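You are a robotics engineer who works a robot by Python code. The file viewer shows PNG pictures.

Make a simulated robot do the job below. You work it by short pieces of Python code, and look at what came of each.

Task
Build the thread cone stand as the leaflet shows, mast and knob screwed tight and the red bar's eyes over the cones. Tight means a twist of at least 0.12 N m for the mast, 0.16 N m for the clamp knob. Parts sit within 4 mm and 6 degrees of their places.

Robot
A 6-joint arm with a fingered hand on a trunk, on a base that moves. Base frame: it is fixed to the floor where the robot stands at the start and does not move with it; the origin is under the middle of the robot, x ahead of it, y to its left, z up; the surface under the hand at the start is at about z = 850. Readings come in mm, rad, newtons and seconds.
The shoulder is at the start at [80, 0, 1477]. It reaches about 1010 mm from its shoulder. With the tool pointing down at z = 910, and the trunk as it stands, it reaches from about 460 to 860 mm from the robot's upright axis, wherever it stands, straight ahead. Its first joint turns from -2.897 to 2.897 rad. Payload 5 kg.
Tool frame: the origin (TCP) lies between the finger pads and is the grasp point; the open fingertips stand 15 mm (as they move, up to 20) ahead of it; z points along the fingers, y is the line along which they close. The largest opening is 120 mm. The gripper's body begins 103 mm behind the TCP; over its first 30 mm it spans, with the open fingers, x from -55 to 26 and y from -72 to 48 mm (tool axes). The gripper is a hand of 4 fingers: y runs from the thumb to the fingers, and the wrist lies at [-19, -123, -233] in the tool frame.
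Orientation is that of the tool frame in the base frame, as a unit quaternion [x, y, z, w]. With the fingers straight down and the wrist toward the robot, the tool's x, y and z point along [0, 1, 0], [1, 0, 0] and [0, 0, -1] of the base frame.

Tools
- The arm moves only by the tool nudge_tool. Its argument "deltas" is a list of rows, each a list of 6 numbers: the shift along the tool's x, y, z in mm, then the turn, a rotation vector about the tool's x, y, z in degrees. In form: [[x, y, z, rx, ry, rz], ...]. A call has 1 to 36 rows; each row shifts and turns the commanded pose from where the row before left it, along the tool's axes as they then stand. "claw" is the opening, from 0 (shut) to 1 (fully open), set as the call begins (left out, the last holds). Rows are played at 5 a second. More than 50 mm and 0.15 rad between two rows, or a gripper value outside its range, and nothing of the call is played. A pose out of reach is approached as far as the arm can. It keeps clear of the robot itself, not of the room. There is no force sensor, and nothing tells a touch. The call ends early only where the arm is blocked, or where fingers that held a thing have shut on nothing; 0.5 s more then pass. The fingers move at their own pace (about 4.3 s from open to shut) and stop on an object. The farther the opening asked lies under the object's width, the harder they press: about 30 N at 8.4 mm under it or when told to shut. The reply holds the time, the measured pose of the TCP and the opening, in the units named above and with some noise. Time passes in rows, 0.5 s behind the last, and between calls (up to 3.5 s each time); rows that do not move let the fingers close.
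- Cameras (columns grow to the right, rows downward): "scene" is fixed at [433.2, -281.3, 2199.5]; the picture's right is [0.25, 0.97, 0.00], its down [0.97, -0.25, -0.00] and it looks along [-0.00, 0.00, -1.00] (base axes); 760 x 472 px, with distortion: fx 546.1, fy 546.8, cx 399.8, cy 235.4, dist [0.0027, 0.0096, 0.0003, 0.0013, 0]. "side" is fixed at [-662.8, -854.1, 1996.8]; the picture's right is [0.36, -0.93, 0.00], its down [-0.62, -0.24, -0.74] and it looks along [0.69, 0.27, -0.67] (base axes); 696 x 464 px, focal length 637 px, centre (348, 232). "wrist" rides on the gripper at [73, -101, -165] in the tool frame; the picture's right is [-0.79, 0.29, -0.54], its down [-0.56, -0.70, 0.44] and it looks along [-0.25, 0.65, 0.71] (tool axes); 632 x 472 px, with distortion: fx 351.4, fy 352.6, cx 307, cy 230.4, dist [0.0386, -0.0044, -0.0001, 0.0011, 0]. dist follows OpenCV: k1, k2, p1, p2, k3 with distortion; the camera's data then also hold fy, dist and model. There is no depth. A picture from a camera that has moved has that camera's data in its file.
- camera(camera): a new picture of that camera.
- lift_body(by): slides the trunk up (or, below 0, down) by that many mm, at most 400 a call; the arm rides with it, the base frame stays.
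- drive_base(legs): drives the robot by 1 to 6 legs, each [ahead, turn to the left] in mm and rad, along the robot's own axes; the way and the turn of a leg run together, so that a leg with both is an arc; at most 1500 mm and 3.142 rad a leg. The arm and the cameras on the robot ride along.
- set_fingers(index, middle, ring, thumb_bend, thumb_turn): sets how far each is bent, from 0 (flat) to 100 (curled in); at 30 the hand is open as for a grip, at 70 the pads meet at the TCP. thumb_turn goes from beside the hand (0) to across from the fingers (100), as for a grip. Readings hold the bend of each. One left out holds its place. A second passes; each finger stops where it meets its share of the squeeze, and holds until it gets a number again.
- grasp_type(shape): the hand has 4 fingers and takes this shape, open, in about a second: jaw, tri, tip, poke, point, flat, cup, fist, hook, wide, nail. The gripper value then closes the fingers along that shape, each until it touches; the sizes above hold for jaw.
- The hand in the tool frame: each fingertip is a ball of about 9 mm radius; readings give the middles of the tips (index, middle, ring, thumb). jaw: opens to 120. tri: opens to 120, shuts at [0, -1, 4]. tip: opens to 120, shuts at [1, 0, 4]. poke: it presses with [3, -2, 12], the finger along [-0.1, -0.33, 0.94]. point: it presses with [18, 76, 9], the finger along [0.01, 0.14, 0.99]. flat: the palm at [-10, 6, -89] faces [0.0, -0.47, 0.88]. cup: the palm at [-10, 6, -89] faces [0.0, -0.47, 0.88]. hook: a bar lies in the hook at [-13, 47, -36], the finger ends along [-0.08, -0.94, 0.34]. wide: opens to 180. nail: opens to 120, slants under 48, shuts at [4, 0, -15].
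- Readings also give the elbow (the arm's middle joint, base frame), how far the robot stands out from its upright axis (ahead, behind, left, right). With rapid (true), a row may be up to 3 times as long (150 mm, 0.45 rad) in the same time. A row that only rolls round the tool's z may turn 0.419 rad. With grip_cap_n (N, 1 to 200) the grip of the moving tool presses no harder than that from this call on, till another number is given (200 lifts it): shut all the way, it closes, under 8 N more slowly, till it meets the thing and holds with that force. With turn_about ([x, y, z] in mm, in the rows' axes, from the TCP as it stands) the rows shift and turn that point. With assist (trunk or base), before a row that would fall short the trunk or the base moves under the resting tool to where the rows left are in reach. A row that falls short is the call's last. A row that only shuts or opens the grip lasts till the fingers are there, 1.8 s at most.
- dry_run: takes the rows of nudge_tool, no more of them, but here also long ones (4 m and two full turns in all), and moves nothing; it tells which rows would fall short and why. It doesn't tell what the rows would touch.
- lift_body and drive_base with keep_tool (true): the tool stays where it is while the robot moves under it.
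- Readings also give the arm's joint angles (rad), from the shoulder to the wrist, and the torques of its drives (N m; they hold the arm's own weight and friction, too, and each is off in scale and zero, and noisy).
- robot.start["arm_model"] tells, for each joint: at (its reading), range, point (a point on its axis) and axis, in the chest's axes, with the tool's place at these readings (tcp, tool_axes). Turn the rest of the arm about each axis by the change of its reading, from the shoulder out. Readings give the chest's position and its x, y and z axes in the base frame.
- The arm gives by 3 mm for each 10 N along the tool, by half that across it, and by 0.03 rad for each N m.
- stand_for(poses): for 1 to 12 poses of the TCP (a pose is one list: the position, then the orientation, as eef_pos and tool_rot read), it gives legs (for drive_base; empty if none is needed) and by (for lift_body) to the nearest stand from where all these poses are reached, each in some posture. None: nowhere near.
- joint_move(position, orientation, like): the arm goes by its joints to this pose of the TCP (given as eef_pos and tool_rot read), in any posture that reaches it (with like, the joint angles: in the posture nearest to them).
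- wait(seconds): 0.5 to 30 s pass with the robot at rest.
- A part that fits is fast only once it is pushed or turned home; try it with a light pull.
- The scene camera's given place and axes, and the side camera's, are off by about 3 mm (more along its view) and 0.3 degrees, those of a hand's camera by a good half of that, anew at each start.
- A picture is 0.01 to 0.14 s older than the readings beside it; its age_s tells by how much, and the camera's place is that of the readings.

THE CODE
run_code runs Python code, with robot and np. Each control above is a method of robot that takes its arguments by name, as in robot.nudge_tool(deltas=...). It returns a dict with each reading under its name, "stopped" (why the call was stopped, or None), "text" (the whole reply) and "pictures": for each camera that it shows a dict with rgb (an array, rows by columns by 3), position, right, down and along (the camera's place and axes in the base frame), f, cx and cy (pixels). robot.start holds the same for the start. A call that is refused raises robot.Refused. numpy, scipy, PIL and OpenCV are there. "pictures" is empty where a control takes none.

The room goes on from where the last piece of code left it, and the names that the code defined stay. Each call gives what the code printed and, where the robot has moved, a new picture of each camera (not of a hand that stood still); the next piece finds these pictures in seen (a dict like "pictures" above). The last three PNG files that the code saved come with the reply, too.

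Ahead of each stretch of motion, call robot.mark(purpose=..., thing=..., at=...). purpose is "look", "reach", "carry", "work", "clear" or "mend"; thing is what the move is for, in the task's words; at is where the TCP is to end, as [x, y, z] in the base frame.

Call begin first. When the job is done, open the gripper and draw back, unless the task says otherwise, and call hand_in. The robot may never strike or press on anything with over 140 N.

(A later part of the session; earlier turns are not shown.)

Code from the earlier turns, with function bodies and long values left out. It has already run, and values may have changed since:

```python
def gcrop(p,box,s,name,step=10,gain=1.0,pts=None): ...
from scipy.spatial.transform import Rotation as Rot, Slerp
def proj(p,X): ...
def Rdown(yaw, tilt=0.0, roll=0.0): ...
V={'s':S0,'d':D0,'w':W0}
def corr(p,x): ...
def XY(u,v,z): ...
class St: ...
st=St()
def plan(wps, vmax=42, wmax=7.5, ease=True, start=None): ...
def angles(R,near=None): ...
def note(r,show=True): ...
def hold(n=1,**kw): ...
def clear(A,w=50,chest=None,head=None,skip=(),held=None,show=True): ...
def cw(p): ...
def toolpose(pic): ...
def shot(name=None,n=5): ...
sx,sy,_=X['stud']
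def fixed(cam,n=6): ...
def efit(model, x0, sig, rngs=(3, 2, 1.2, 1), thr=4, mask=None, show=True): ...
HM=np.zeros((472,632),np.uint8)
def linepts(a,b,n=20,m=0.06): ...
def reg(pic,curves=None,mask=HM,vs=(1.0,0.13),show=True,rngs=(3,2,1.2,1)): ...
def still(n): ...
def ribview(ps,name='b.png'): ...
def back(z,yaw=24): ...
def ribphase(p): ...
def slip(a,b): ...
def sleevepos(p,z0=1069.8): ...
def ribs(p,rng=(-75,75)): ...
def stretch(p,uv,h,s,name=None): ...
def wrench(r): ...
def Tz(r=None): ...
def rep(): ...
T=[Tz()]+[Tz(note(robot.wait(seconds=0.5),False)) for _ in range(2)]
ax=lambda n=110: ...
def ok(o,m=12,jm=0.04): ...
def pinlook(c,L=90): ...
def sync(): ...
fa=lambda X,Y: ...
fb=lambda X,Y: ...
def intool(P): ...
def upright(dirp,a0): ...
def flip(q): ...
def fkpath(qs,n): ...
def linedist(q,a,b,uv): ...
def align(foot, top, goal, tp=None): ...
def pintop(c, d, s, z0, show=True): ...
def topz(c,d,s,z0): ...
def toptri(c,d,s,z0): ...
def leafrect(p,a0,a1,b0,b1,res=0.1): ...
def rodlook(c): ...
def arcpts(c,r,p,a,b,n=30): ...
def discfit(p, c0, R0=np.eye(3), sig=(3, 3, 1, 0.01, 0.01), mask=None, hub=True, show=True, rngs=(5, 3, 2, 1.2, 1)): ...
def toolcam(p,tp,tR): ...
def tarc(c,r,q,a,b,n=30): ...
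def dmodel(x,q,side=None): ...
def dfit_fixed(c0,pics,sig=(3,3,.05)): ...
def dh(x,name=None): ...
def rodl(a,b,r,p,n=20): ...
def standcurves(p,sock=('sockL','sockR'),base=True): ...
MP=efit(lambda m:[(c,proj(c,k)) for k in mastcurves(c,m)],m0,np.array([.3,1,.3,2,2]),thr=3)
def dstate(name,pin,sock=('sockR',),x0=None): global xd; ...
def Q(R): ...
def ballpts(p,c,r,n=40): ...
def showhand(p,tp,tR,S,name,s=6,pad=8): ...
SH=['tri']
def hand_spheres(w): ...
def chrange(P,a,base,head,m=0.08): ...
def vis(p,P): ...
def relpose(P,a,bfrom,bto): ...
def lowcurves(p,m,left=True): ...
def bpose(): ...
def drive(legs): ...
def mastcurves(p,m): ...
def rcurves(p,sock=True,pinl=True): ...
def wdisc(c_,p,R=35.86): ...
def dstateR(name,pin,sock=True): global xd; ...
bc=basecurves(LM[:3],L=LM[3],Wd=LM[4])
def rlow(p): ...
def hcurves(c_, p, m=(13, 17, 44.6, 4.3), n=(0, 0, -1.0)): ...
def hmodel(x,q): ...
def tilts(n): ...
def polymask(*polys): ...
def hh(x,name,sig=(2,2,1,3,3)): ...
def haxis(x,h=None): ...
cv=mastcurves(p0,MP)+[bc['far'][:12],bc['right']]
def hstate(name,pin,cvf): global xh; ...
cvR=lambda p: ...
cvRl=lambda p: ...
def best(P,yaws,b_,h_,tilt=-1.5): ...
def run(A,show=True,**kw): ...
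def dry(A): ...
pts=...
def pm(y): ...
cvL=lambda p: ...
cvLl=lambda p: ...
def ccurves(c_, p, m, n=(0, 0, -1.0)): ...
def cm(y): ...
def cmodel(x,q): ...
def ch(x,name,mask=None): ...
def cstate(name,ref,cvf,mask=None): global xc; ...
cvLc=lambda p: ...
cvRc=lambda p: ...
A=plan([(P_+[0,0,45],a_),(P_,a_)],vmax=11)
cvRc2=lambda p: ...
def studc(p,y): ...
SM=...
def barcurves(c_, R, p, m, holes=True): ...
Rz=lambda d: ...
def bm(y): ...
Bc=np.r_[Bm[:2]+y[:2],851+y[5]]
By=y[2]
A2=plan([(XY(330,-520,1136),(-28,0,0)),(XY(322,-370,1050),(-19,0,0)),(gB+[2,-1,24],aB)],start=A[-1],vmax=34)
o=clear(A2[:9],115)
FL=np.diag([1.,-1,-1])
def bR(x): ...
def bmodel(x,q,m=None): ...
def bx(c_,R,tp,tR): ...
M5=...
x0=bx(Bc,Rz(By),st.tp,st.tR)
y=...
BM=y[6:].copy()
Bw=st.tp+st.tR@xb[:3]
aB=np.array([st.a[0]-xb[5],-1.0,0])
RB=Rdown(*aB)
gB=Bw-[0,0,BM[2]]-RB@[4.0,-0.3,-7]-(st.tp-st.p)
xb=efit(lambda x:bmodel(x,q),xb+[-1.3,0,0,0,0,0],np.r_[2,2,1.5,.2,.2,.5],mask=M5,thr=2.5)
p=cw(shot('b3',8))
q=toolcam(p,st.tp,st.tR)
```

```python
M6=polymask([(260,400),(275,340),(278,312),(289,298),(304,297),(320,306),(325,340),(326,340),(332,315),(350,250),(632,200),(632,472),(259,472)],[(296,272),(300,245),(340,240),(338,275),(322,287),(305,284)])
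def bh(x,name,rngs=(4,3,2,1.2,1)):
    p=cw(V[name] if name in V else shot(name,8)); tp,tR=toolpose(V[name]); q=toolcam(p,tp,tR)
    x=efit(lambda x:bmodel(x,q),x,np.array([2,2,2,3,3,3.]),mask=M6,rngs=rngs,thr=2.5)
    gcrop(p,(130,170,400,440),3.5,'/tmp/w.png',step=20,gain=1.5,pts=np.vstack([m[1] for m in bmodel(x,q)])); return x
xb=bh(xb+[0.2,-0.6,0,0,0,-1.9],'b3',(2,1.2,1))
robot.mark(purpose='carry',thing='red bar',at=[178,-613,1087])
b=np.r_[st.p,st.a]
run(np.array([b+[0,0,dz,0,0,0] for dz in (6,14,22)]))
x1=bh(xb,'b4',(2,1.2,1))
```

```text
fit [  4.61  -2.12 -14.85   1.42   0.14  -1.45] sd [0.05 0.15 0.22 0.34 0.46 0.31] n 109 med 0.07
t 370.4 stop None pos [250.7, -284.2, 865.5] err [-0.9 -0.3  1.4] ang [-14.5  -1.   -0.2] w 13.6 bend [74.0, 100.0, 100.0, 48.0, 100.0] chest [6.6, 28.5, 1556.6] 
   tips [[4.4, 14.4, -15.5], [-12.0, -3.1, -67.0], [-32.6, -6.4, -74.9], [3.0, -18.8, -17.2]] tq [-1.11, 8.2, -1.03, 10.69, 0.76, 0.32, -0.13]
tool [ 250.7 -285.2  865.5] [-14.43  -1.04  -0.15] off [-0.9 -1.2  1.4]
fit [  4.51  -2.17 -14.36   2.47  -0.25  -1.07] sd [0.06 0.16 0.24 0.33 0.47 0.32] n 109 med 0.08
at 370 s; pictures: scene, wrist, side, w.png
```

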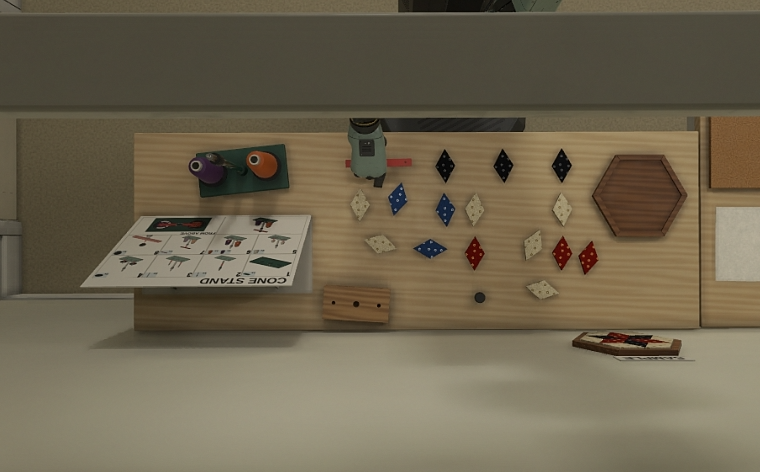

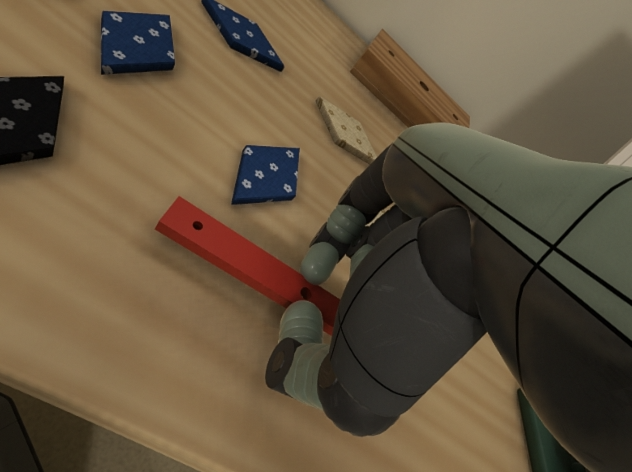

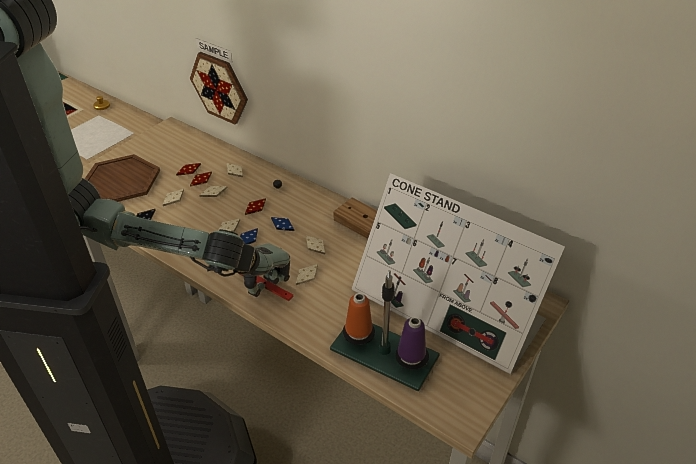

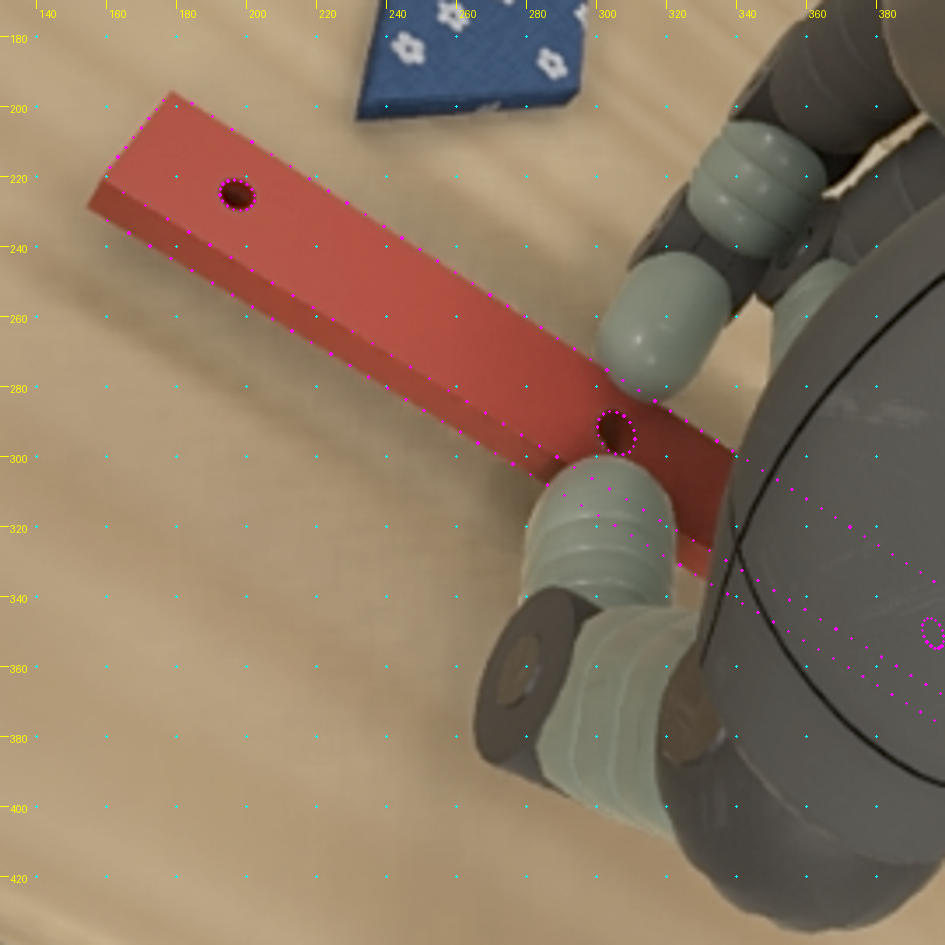

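```python
xb=x1; stud=np.array([sx+SM[0],sy+SM[1],SM[2]]); BH=81.35+1.5
def barpose(xb,hole_bottom,heading):
    R=Rz(heading)@bR(xb).T; return hole_bottom-R@(xb[:3]-bR(xb)[:,2]*BM[2]),angles(R)
P_,a_=barpose(xb,stud+[0,0,7],BH); P_=P_-[-1.8,1.0,2.0]; print(P_,a_)
heldB=np.array([[4.5+t,-2,-10.5,5] for t in np.linspace(-78,78,14)])
A=plan([(XY(314,-255,985),(-13.5,-1.5,0)),(XY(318,-340,1085),(-11,-2,0)),(XY(322,-440,P_[2]+9),(-9,-2.3,0)),(P_,a_)],vmax=34)
hs=hand_spheres
def hand_spheres(w,_h=hs):
    S=_h(w)
    if SH[0]=='nail':
        h=w/2+9; S[0]=(4.5,h,-15,9); S[3]=(3,-h,-16.5,9); S[1]=(-12,-3,-62,10); S[2]=(-33,-6,-72,10); S[4]=(8,h+18,-27,11); S[5]=(-14,5,-38,12); S[6]=(-38,-4,-48,11.5); S[9]=(-43,22,-45,12.5); S[10]=(0,-h-26,-27,14); S[11]=(0,-h*.3-50,-62,18)
    return S
SH[0]='nail'
o=clear(A,15,held=heldB); assert ok(o,2) and dry(A)
run(A)
cvT=lambda p:mastcurves(p,MP)+[bc['far'][10:30]]
xb=bh(xb,'b5'); c=reg(V['b5'],cvT(cw(V['b5'])),mask=np.maximum(HM,M6))
gcrop(c,(0,100,400,472),2.4,'/tmp/w1.png',step=50,gain=1.8,pts=np.vstack([proj(c,k) for k in cvT(c)+list(bc.values())+studc(c,SM)]))
```

```text
[ 182.453 -614.781 1109.554] [-8.227 -2.469  0.27 ]
16 rows {'jm': (0.12, 9, 4), 'table': (33.72, 0, 23), 'mast': (20.54, 15, 30), 'sleeve': (38.81, 15, 30), 'stud': (6.27, 15, 30)}
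every row is in reach
fingertips at the last pose, as now bent (base frame): [[194.0, -611.0, 1127.0], [173.0, -625.0, 1178.0], [165.0, -646.0, 1186.0], [162.0, -608.0, 1128.0]]
t 374.0 stop None pos [178.7, -612.7, 1110.1] err [-3.8  2.1  0.5] ang [-8.6 -2.2  0.2] w 13.6 bend [74.0, 100.0, 100.0, 48.0, 100.0] chest [6.5, 28.6, 1556.6] 
   tips [[4.4, 14.4, -15.5], [-12.0, -3.1, -67.0], [-32.6, -6.4, -74.9], [3.0, -18.8, -17.2]] tq [-0.87, 27.62, -0.88, 11.22, 0.78, 0.39, -0.07]
tool [ 178.7 -614.6 1111.7] [-8.58 -2.23  0.3 ] off [-3.7  0.2  2.1]
fit [  4.49  -2.05 -14.22   2.83  -0.06  -1.24] sd [0.06 0.16 0.24 0.34 0.49 0.34] n 109 med 0.07
fit [-0.82  0.25  0.1   0.06 -0.07  0.06] sd [0.4  0.38 0.82 0.07 0.07 0.09] n 94 med 0.18
   tool [ 178.62 -613.77 1110.96] [-8.56 -2.26  0.4 ]
at 374 s; pictures: scene, wrist, side, w.png, w1.png
```

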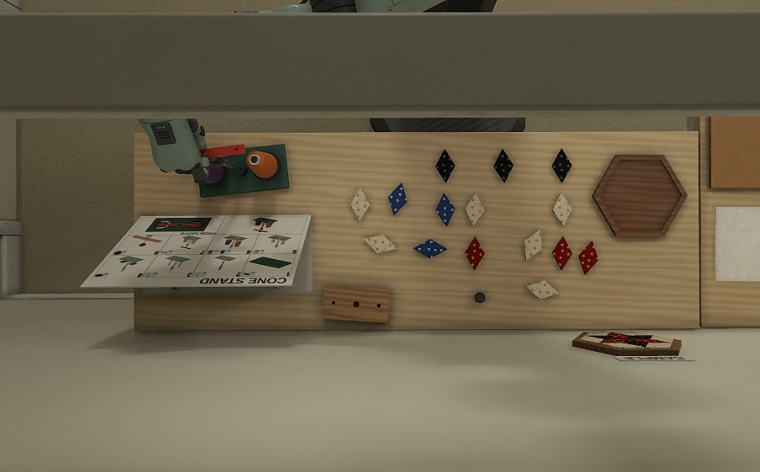

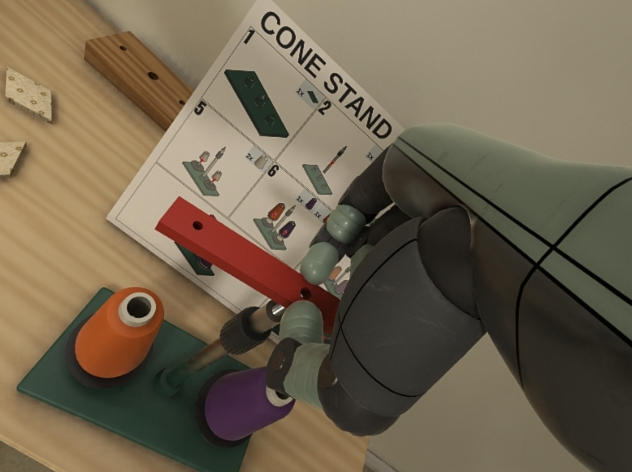

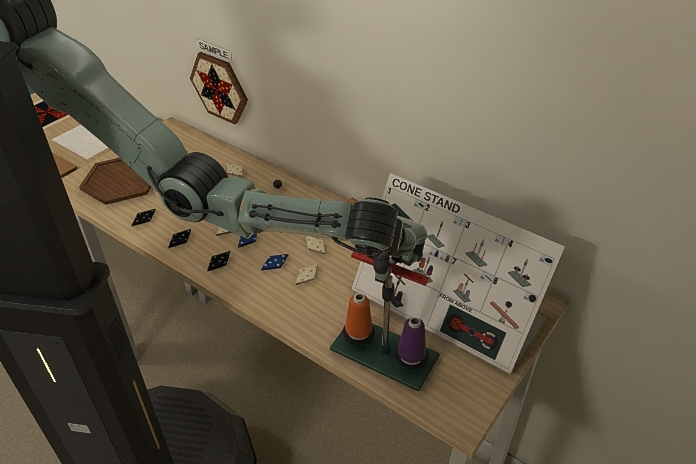

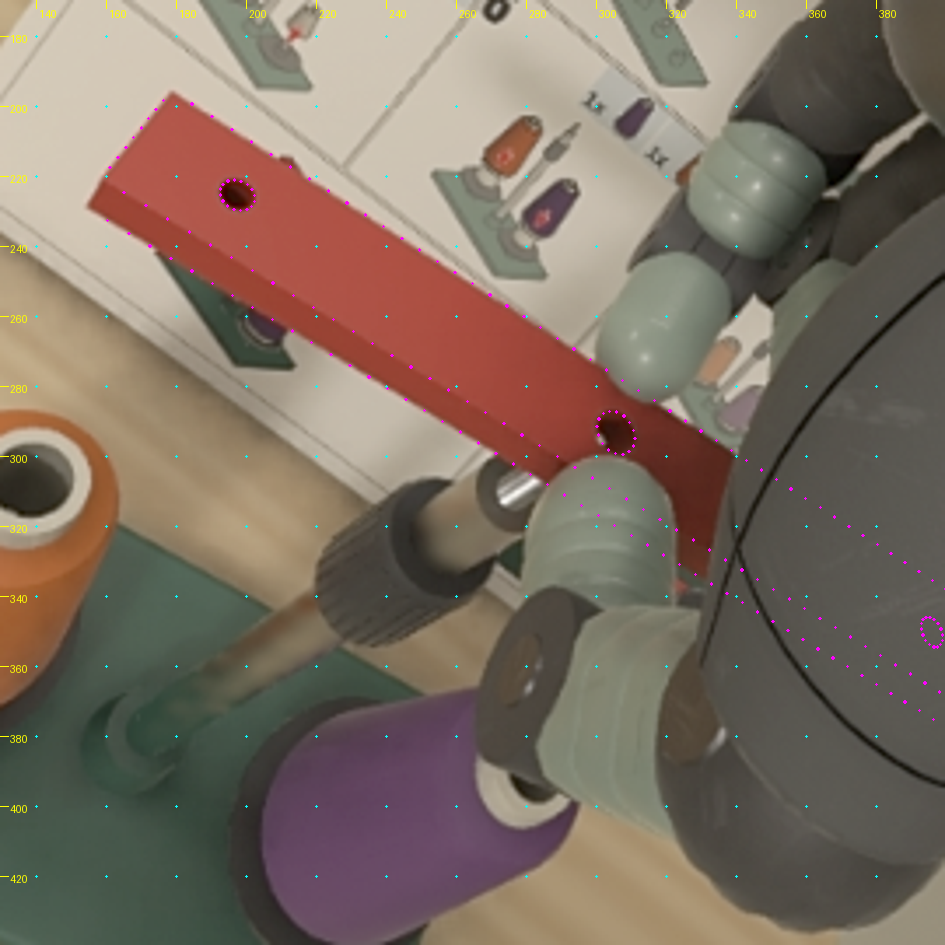

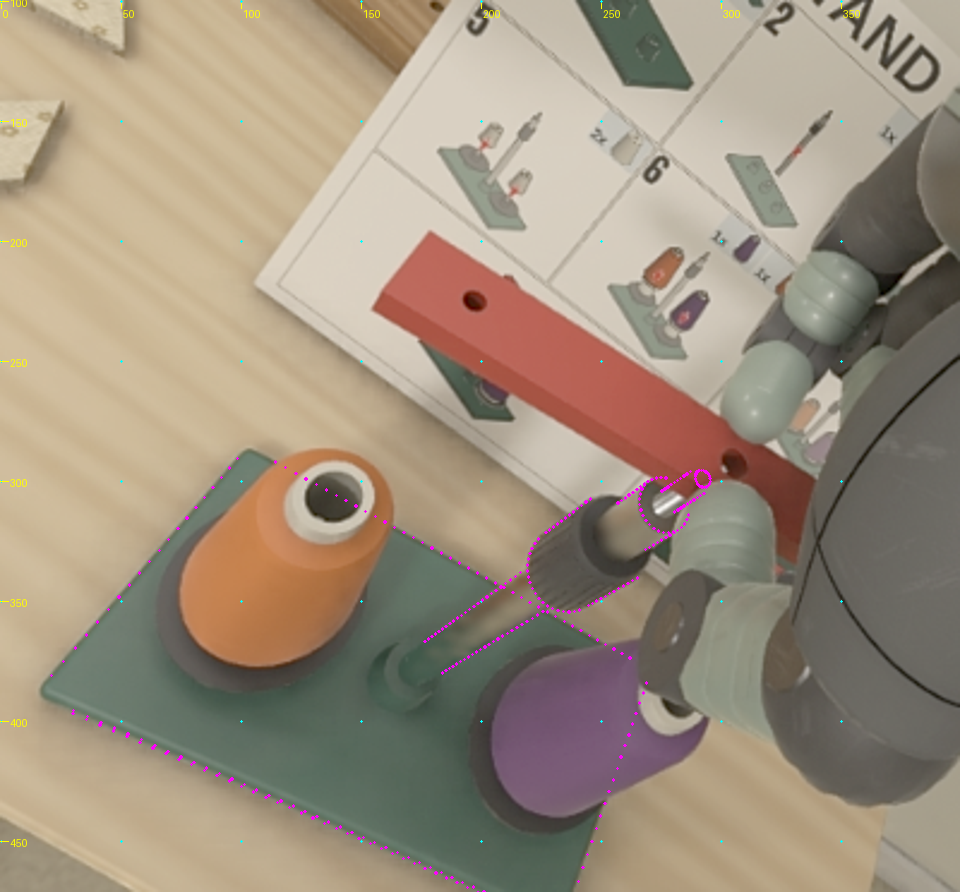

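```python
import inspect
p=shot('b6')
from PIL import Image
Image.fromarray(V['b6']['rgb'].astype(np.uint8)).resize((1264,944),Image.LANCZOS).save('w.png')
```

```text
tool [ 178.7 -614.6 1111.7] [-8.58 -2.23  0.3 ] off [-3.7  0.2  2.1]
at 374 s; pictures: w.png
```

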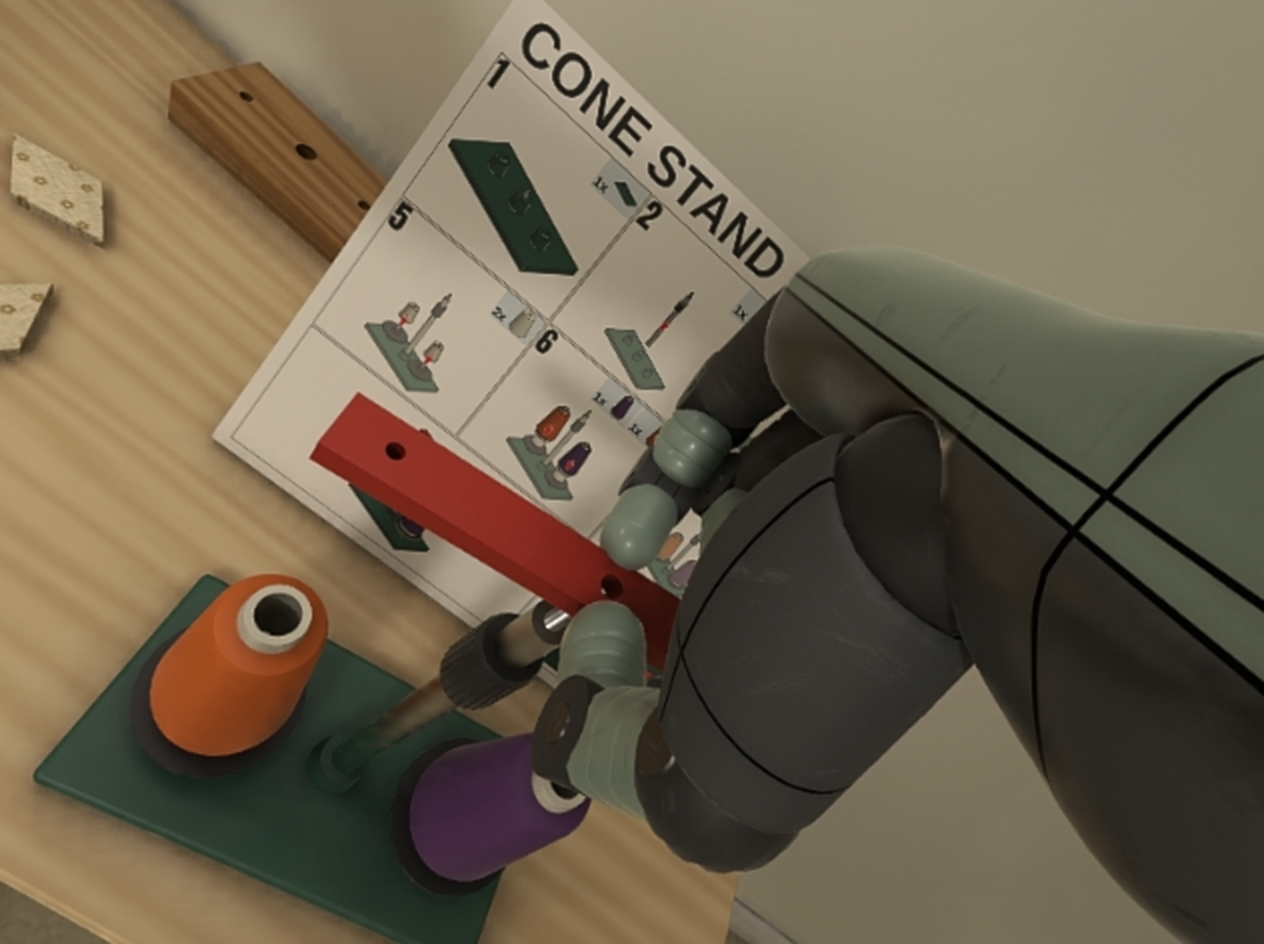

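```python
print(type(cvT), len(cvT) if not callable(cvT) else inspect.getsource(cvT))
xb=bh(xb,'b6'); print(xb)
cv=list(cvT)+[bc['left'],bc['near']]
for name,cc in (('cvT',cvT),('all',cv)):
    c=reg(V['b6'],cc,mask=M6)
    bot=c['tp']+c['tR']@(xb[:3]-bR(xb)[:,2]*BM[2]); print(name,'bottom-stud',bot-stud, 'bar axes',(c['tR']@bR(xb))[:,2], np.degrees(np.arctan2(*(c['tR']@bR(xb))[1::-1,0])))
pts=np.vstack([proj(c,k) for k in cv+studc(c,SM)])
gcrop(c,(0,180,380,460),3.4,'w.png',step=20,gain=1.4,pts=pts)
S=fixed('side'); T=fixed('scene')
Rb=c['tR']@bR(xb); cb=c['tp']+c['tR']@xb[:3]
u=proj(S,np.array([cb]))[0]; print(u)
gcrop(S,(int(u[0])-60,int(u[1])-40,int(u[0])+60,int(u[1])+50),10,'s.png',gain=1.3,pts=np.vstack([proj(S,k) for k in barcurves(cb,Rb,S,BM)+studc(S,SM)]))
u=proj(T,np.array([cb]))[0]; print(u)
gcrop(T,(int(u[0])-60,int(u[1])-40,int(u[0])+60,int(u[1])+50),10,'t.png',gain=1.3,pts=np.vstack([proj(T,k) for k in barcurves(cb,Rb,T,BM)+studc(T,SM)]))
```

```text
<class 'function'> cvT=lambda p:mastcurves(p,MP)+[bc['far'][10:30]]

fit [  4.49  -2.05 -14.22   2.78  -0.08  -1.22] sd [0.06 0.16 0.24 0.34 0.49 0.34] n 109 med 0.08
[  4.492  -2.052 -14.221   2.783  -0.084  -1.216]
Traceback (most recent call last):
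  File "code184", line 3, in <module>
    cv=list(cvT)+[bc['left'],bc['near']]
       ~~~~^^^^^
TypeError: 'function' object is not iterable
at 374 s; pictures: w.png
```

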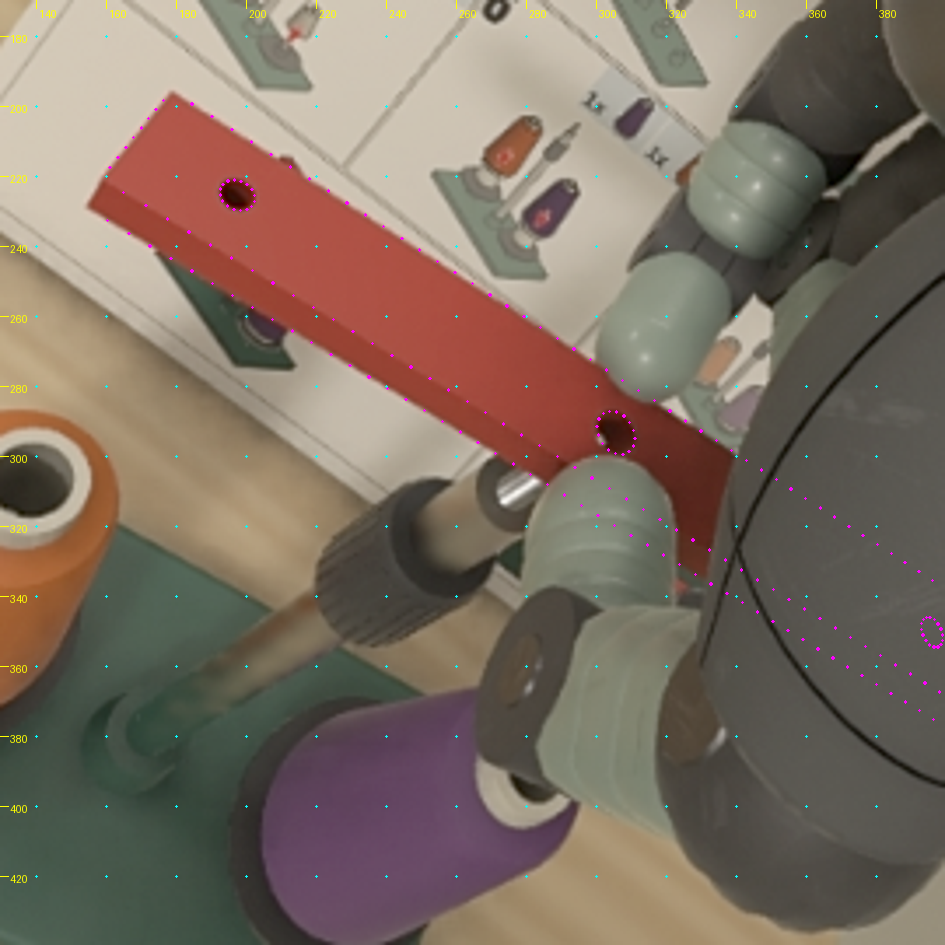

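```python
p0=cw(V['b6'])
MB=np.maximum(M6,polymask([(150,230),(178,190),(400,325),(370,365)])) if True else None
for name,cc in (('cvT',cvT(p0)),('all',cvT(p0)+[bc['left'],bc['near']])):
    c=reg(V['b6'],cc,mask=MB)
    bot=c['tp']+c['tR']@(xb[:3]-bR(xb)[:,2]*BM[2]); print(name,'bottom-stud',bot-stud, 'bar axes',(c['tR']@bR(xb))[:,2], np.degrees(np.arctan2(*(c['tR']@bR(xb))[1::-1,0])))
pts=np.vstack([proj(c,k) for k in cc+studc(c,SM)])
gcrop(c,(0,180,380,460),3.4,'w.png',step=20,gain=1.4,pts=pts)
S=fixed('side'); T=fixed('scene')
Rb=c['tR']@bR(xb); cb=c['tp']+c['tR']@xb[:3]
u=proj(S,np.array([cb]))[0]; print(u)
gcrop(S,(int(u[0])-60,int(u[1])-40,int(u[0])+60,int(u[1])+50),10,'s.png',gain=1.3,pts=np.vstack([proj(S,k) for k in barcurves(cb,Rb,S,BM)+studc(S,SM)]))
u=proj(T,np.array([cb]))[0]; print(u)
gcrop(T,(int(u[0])-60,int(u[1])-40,int(u[0])+60,int(u[1])+50),10,'t.png',gain=1.3,pts=np.vstack([proj(T,k) for k in barcurves(cb,Rb,T,BM)+studc(T,SM)]))
```

```text
fit [-0.33 -0.49 -0.82  0.01 -0.11  0.06] sd [0.26 0.3  0.61 0.07 0.07 0.09] n 128 med 0.22
   tool [ 178.49 -613.46 1112.07] [-8.57 -2.19  0.42]
cvT bottom-stud [-2.028  0.309  7.41 ] bar axes [ 0.009 -0.007  1.   ] 82.6629818378264
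fit [-0.82  0.33  1.51  0.05 -0.11  0.01] sd [0.21 0.2  0.4  0.04 0.05 0.04] n 181 med 0.21
   tool [ 179.41 -614.21 1109.87] [-8.51 -2.22  0.4 ]
all bottom-stud [-1.114 -0.439  5.207] bar axes [ 0.009 -0.006  1.   ] 82.7173045118906
389.09952548351725
Traceback (most recent call last):
  File "code185", line 11, in <module>
    gcrop(S,(int(u[0])-60,int(u[1])-40,int(u[0])+60,int(u[1])+50),10,'s.png',gain=1.3,pts=np.vstack([proj(S,k) for k in barcurves(cb,Rb,S,BM)+studc(S,SM)]))
                 ~^^^
IndexError: invalid index to scalar variable.
at 374 s; pictures: w.png
```

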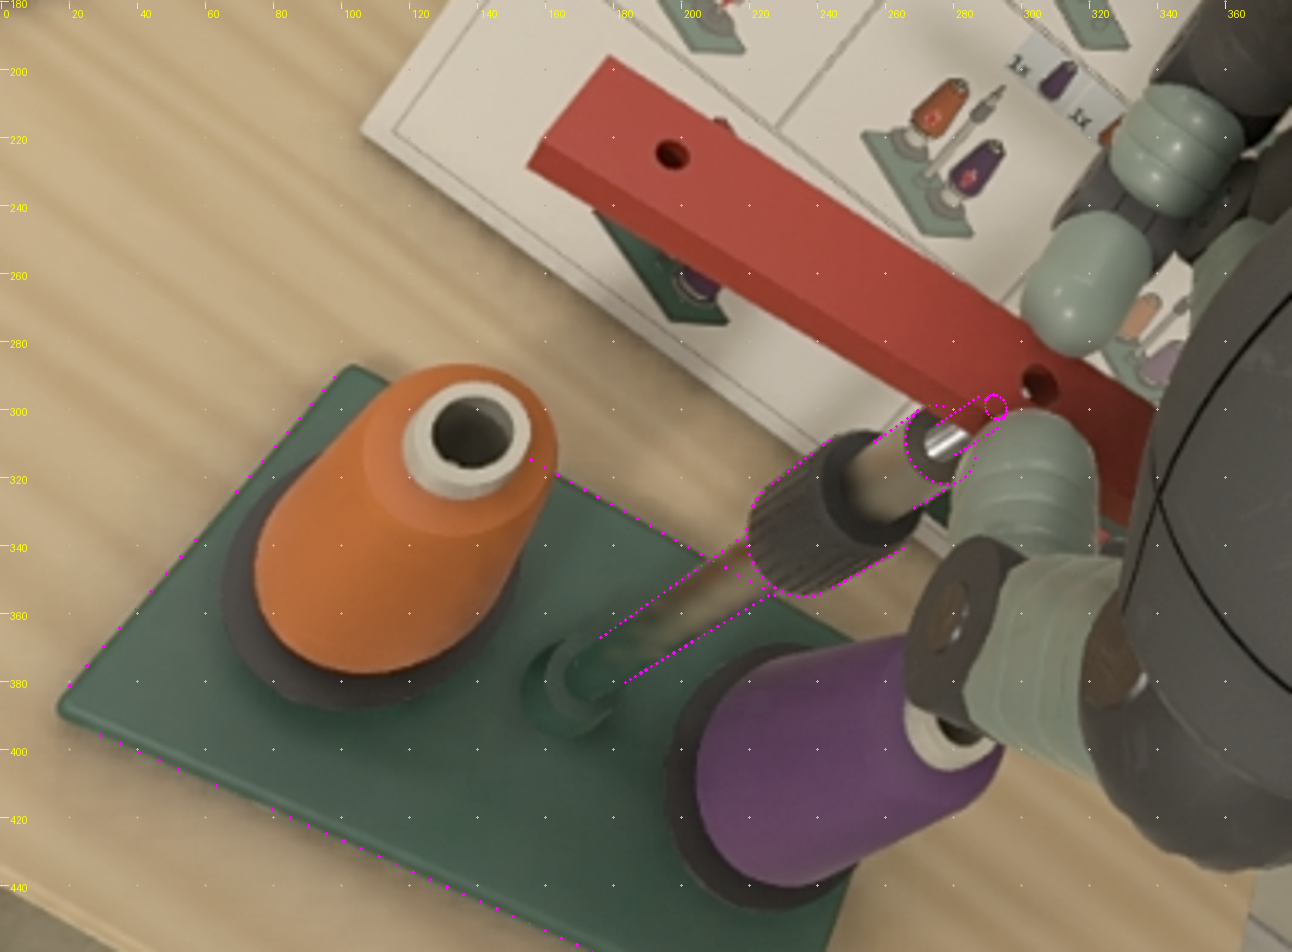

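```python
u=proj(S,cb); print(u)
gcrop(S,(int(u[0])-60,int(u[1])-40,int(u[0])+60,int(u[1])+50),10,'s.png',gain=1.3,pts=np.vstack([proj(S,k) for k in barcurves(cb,Rb,S,BM,False)+studc(S,SM)])[::3])
gcrop(S,(int(u[0])-60,int(u[1])-40,int(u[0])+60,int(u[1])+50),10,'s2.png',gain=1.3)
u=proj(T,cb); print(u)
gcrop(T,(int(u[0])-60,int(u[1])-40,int(u[0])+60,int(u[1])+50),10,'t.png',gain=1.3,pts=np.vstack([proj(T,k) for k in barcurves(cb,Rb,T,BM)+studc(T,SM)])[::3])
```

```text
[389.1   265.659]
[203.563 153.601]
at 374 s; pictures: s.png, s2.png, t.png
```

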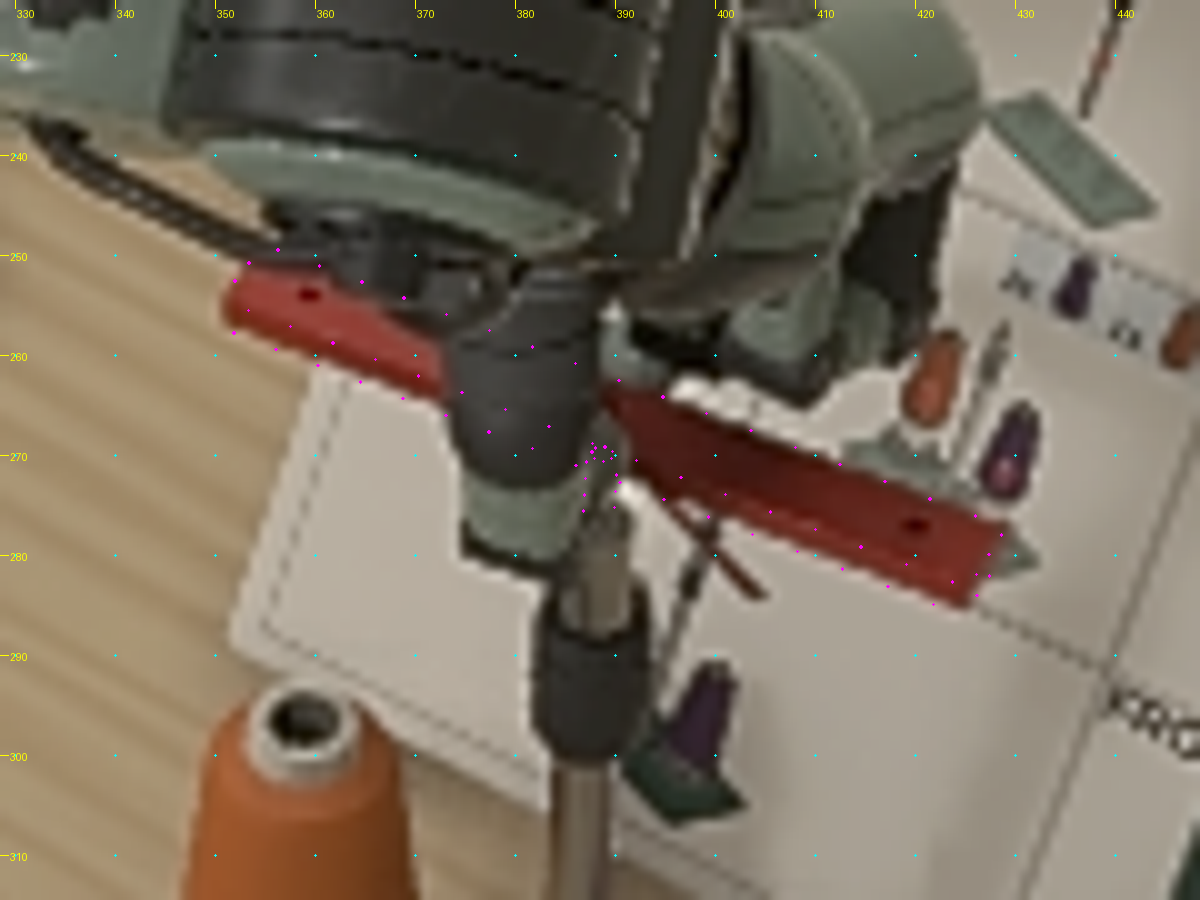

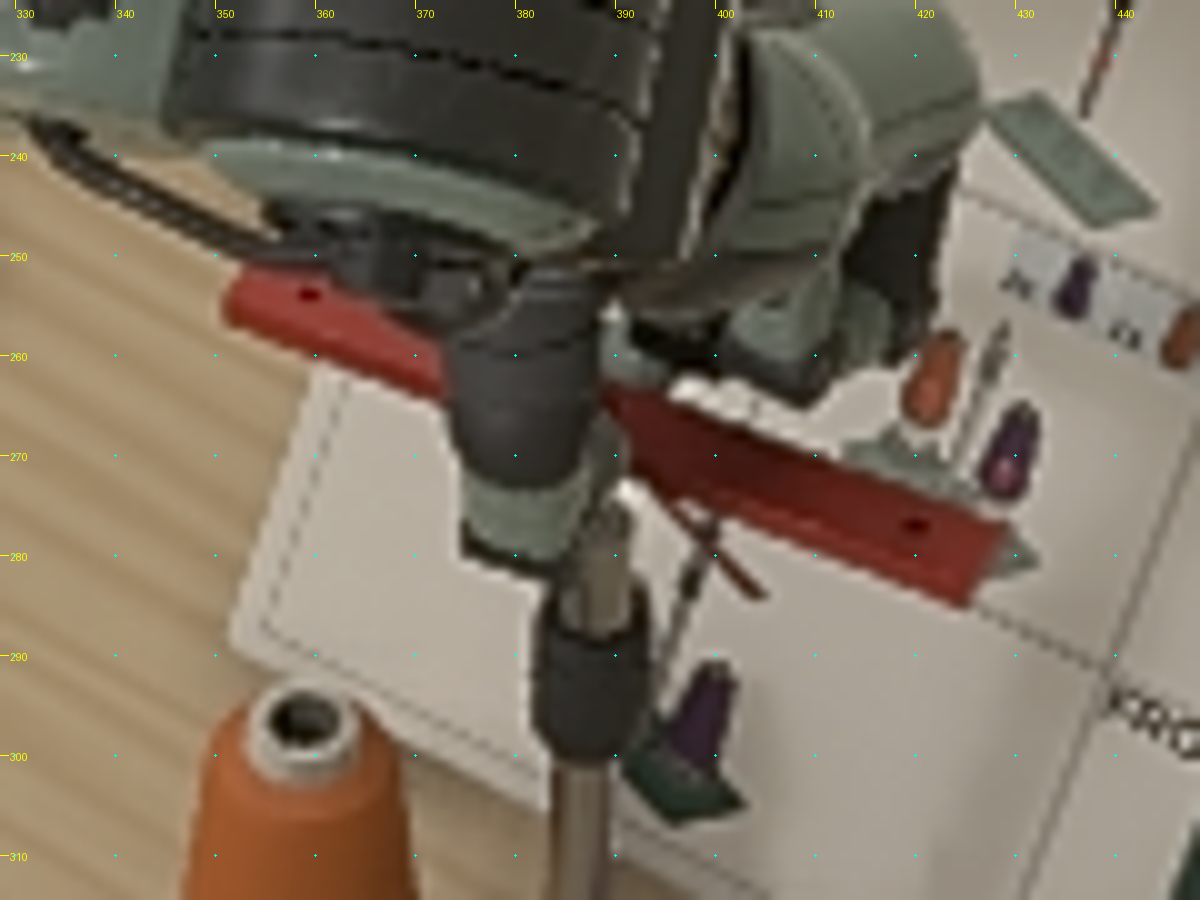

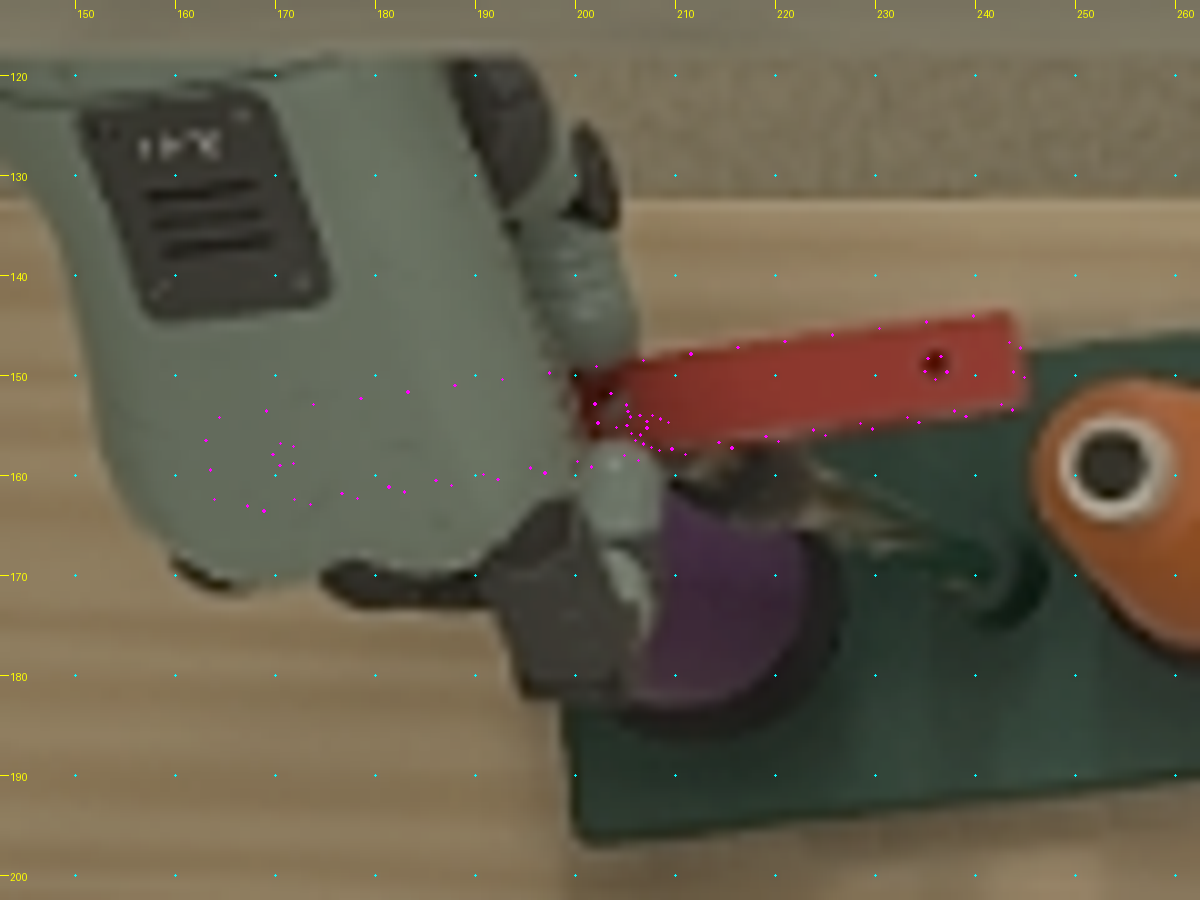

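```python
def barS(cb,Rb):
    L,W,Tk=BM[:3]; P=lambda a,b,z:cb+Rb@[a,b,z]
    # Rb[:,0] heading 82 deg (+ = left), Rb[:,1] points to -x (near side)
    side=[linepts(P(-78,-W,0),P(-20,-W,0),24,0),linepts(P(-78,W,-Tk),P(-15,W,-Tk),24,0),linepts(P(38,W,-Tk),P(77,W,-Tk),16,0),linepts(P(-L,-W,0),P(-L,W,0),5,.2)]
    scene=[linepts(P(15,W,0),P(77,W,0),24,0),linepts(P(40,-W,-Tk),P(77,-W,-Tk),16,0)]
    return side,scene
def jm(x):
    c_=corr(p0,x); tp,tR=toolpose(corr(V['b6'],x)); cb=tp+tR@xb[:3]; Rb=tR@bR(xb); s_,t_=barS(cb,Rb)
    return [(S,proj(S,k)) for k in s_]+[(T,proj(T,k)) for k in t_]
def jb(d):
    s_,t_=barS(cb+d,Rb); return [(S,proj(S,k)) for k in s_]+[(T,proj(T,k)) for k in t_]
d=efit(jb,np.zeros(3),np.array([2,2,2.]),mask=None,rngs=(1.5,1,1))
print('fixed-cam estimate of bottom-stud',bot-stud+d)
# eyes
for cam,nm in ((S,'side'),(T,'scene')):
    print(nm,proj(cam,cb+Rb@[65,0,0]),proj(cam,cb+Rb@[-65,0,0]))
def dark(cam,u,r=3):
    a=cam['rgb'][...,0].astype(float); x0,y0=np.round(u).astype(int); w=a[y0-2:y0+3,x0-r:x0+r+1]; bg=np.median(w); ww=np.clip(bg-w-0.15*(bg-w.min()),0,None); yy,xx=np.mgrid[y0-2:y0+3,x0-r:x0+r+1]
    return np.array([(ww*xx).sum(),(ww*yy).sum()])/ww.sum()
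print(dark(S,proj(S,cb+Rb@[65,0,0])),dark(S,proj(S,cb+Rb@[-65,0,0])),dark(T,proj(T,cb+Rb@[65,0,0])))
```

```text
fit [-0.41 -1.21  1.5 ] sd [0.14 0.5  0.18] n 108 med 0.15
fixed-cam estimate of bottom-stud [-1.521 -1.648  6.704]
side [359.422 254.267] [419.905 277.484]
scene [236.113 149.22 ] [171.004 157.976]
[360.071 252.583] [420.245 276.773] [236.087 148.882]
at 374 s; pictures: none, as the robot has not moved
```

```python
robot.mark(purpose='carry',thing='red bar',at=[183.7,-614.7,1085])
p1=st.p+[1.25,0.1,-4.0]
A=np.array([np.r_[st.p+(p1-st.p)*k,st.a] for k in (0.6,1.0)])
run(A)
def bst(name):
    global xb,c,bot
    shot(name,8); xb=bh(xb,name); p0=cw(V[name]); out=[]
    for cc in (cvT(p0),cvT(p0)+[bc['left'],bc['near']]):
        c=reg(V[name],cc,mask=MB,show=False)
        bot=c['tp']+c['tR']@(xb[:3]-bR(xb)[:,2]*BM[2]); Rb=c['tR']@bR(xb); print('tp',c['tp'].round(1),'bottom-stud',(bot-stud).round(2),'up',Rb[:,2].round(3),'head',round(np.degrees(np.arctan2(Rb[1,0],Rb[0,0])),2))
    print('torq',st.last['joint torques'])
print(st.last['joint torques'])
bst('b7')
```

```text
t 374.7 stop None pos [180.2, -613.4, 1104.8] err [-3.5  1.3 -0.8] ang [-8.6 -2.2  0.1] w 13.6 bend [74.0, 100.0, 100.0, 48.0, 100.0] chest [6.6, 28.3, 1556.6] 
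   tips [[4.4, 14.4, -15.5], [-12.0, -3.1, -67.0], [-32.6, -6.4, -74.9], [3.0, -18.8, -17.2]] tq [0.19, 28.05, -0.5, 9.52, 0.9, 0.2, -0.1]
[0.19, 28.05, -0.5, 9.52, 0.9, 0.2, -0.1]
tool [ 180.4 -614.2 1107.3] [-8.6  -2.1   0.16] off [-3.3  0.5  1.7]
fit [  4.48  -2.07 -14.23   2.87   0.06  -1.27] sd [0.05 0.16 0.24 0.34 0.49 0.33] n 109 med 0.08
tp [ 180.4 -614.  1108. ] bottom-stud [-0.17 -0.22  3.3 ] up [ 0.012 -0.006  1.   ] head 82.68
tp [ 181.  -614.6 1106.6] bottom-stud [ 0.43 -0.8   1.91] up [ 0.011 -0.007  1.   ] head 82.73
torq [0.19, 28.05, -0.5, 9.52, 0.9, 0.2, -0.1]
at 375 s; pictures: scene, wrist, side, w.png
```

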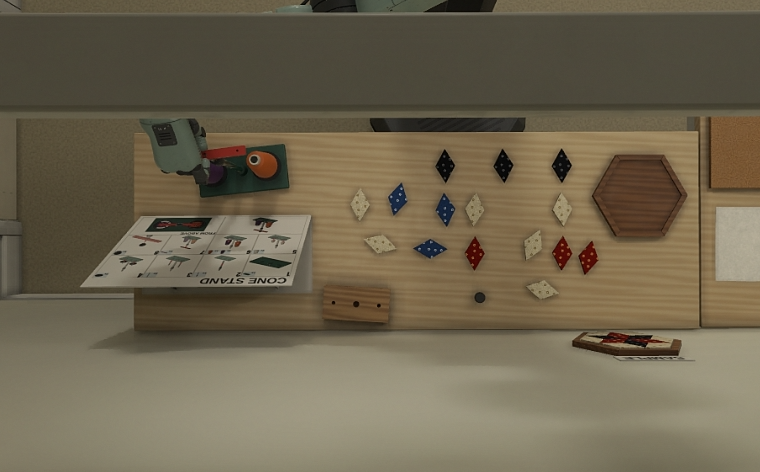

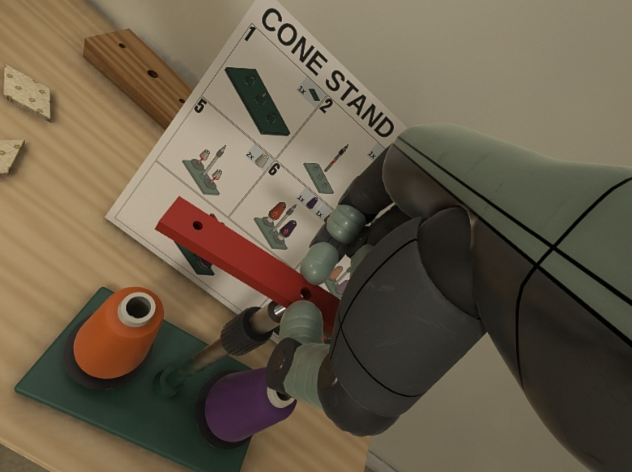

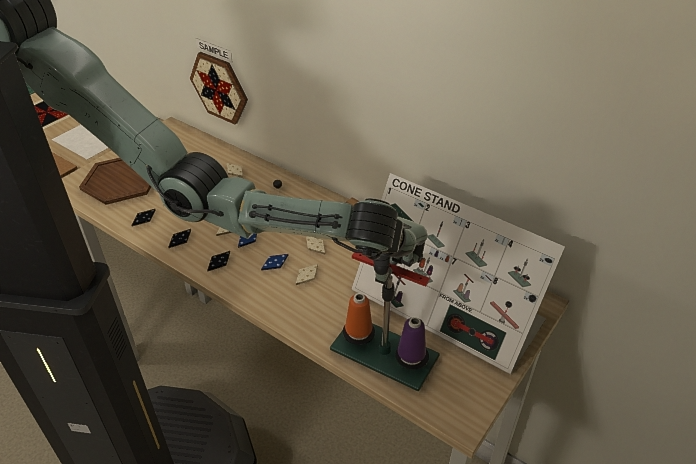

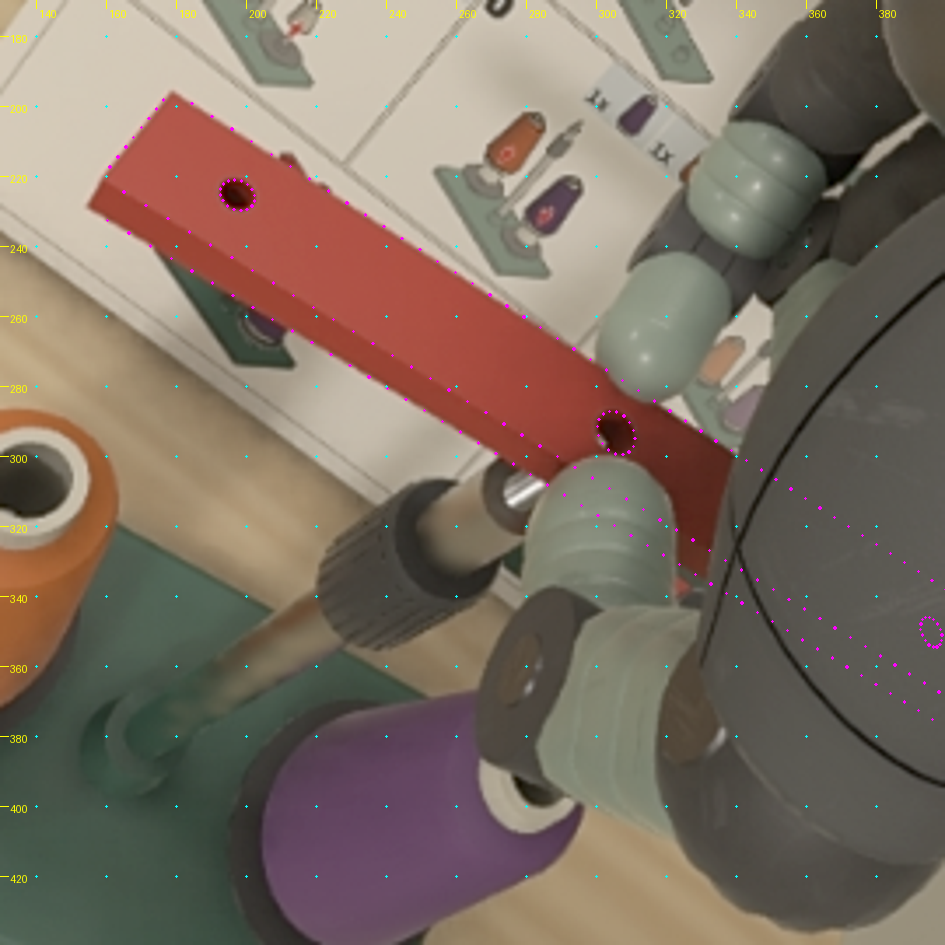

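```python
A=np.array([np.r_[st.p+d,st.a] for d in ([0,0.3,-1.4],[0,0.4,-2.8],[0,0.4,-4.2],[0,0.4,-5.5])])
run(A); bst('b8')
```

```text
t 375.8 stop None pos [181.8, -613.3, 1102.1] err [-1.9  1.   2. ] ang [-8.6 -2.2  0.1] w 13.6 bend [74.0, 100.0, 100.0, 48.0, 100.0] chest [6.6, 28.3, 1556.6] 
   tips [[4.4, 14.4, -15.5], [-12.0, -3.1, -67.0], [-32.6, -6.4, -74.9], [3.0, -18.8, -17.2]] tq [-0.63, 26.84, -0.96, 10.83, 0.81, 0.32, -0.11]
tool [ 180.1 -614.4 1102.5] [-8.47 -2.18  0.18] off [-3.6 -0.1  2.5]
fit [  4.5   -2.07 -14.19   2.7   -0.14  -1.11] sd [0.06 0.16 0.24 0.34 0.49 0.34] n 109 med 0.07
tp [ 180.6 -613.9 1103.2] bottom-stud [ 0.06 -0.1  -1.49] up [ 0.008 -0.003  1.   ] head 82.68
tp [ 181.1 -614.4 1101.5] bottom-stud [ 0.55 -0.61 -3.22] up [ 0.007 -0.003  1.   ] head 82.61
torq [-0.63, 26.84, -0.96, 10.83, 0.81, 0.32, -0.11]
at 376 s; pictures: scene, wrist, side, w.png
```

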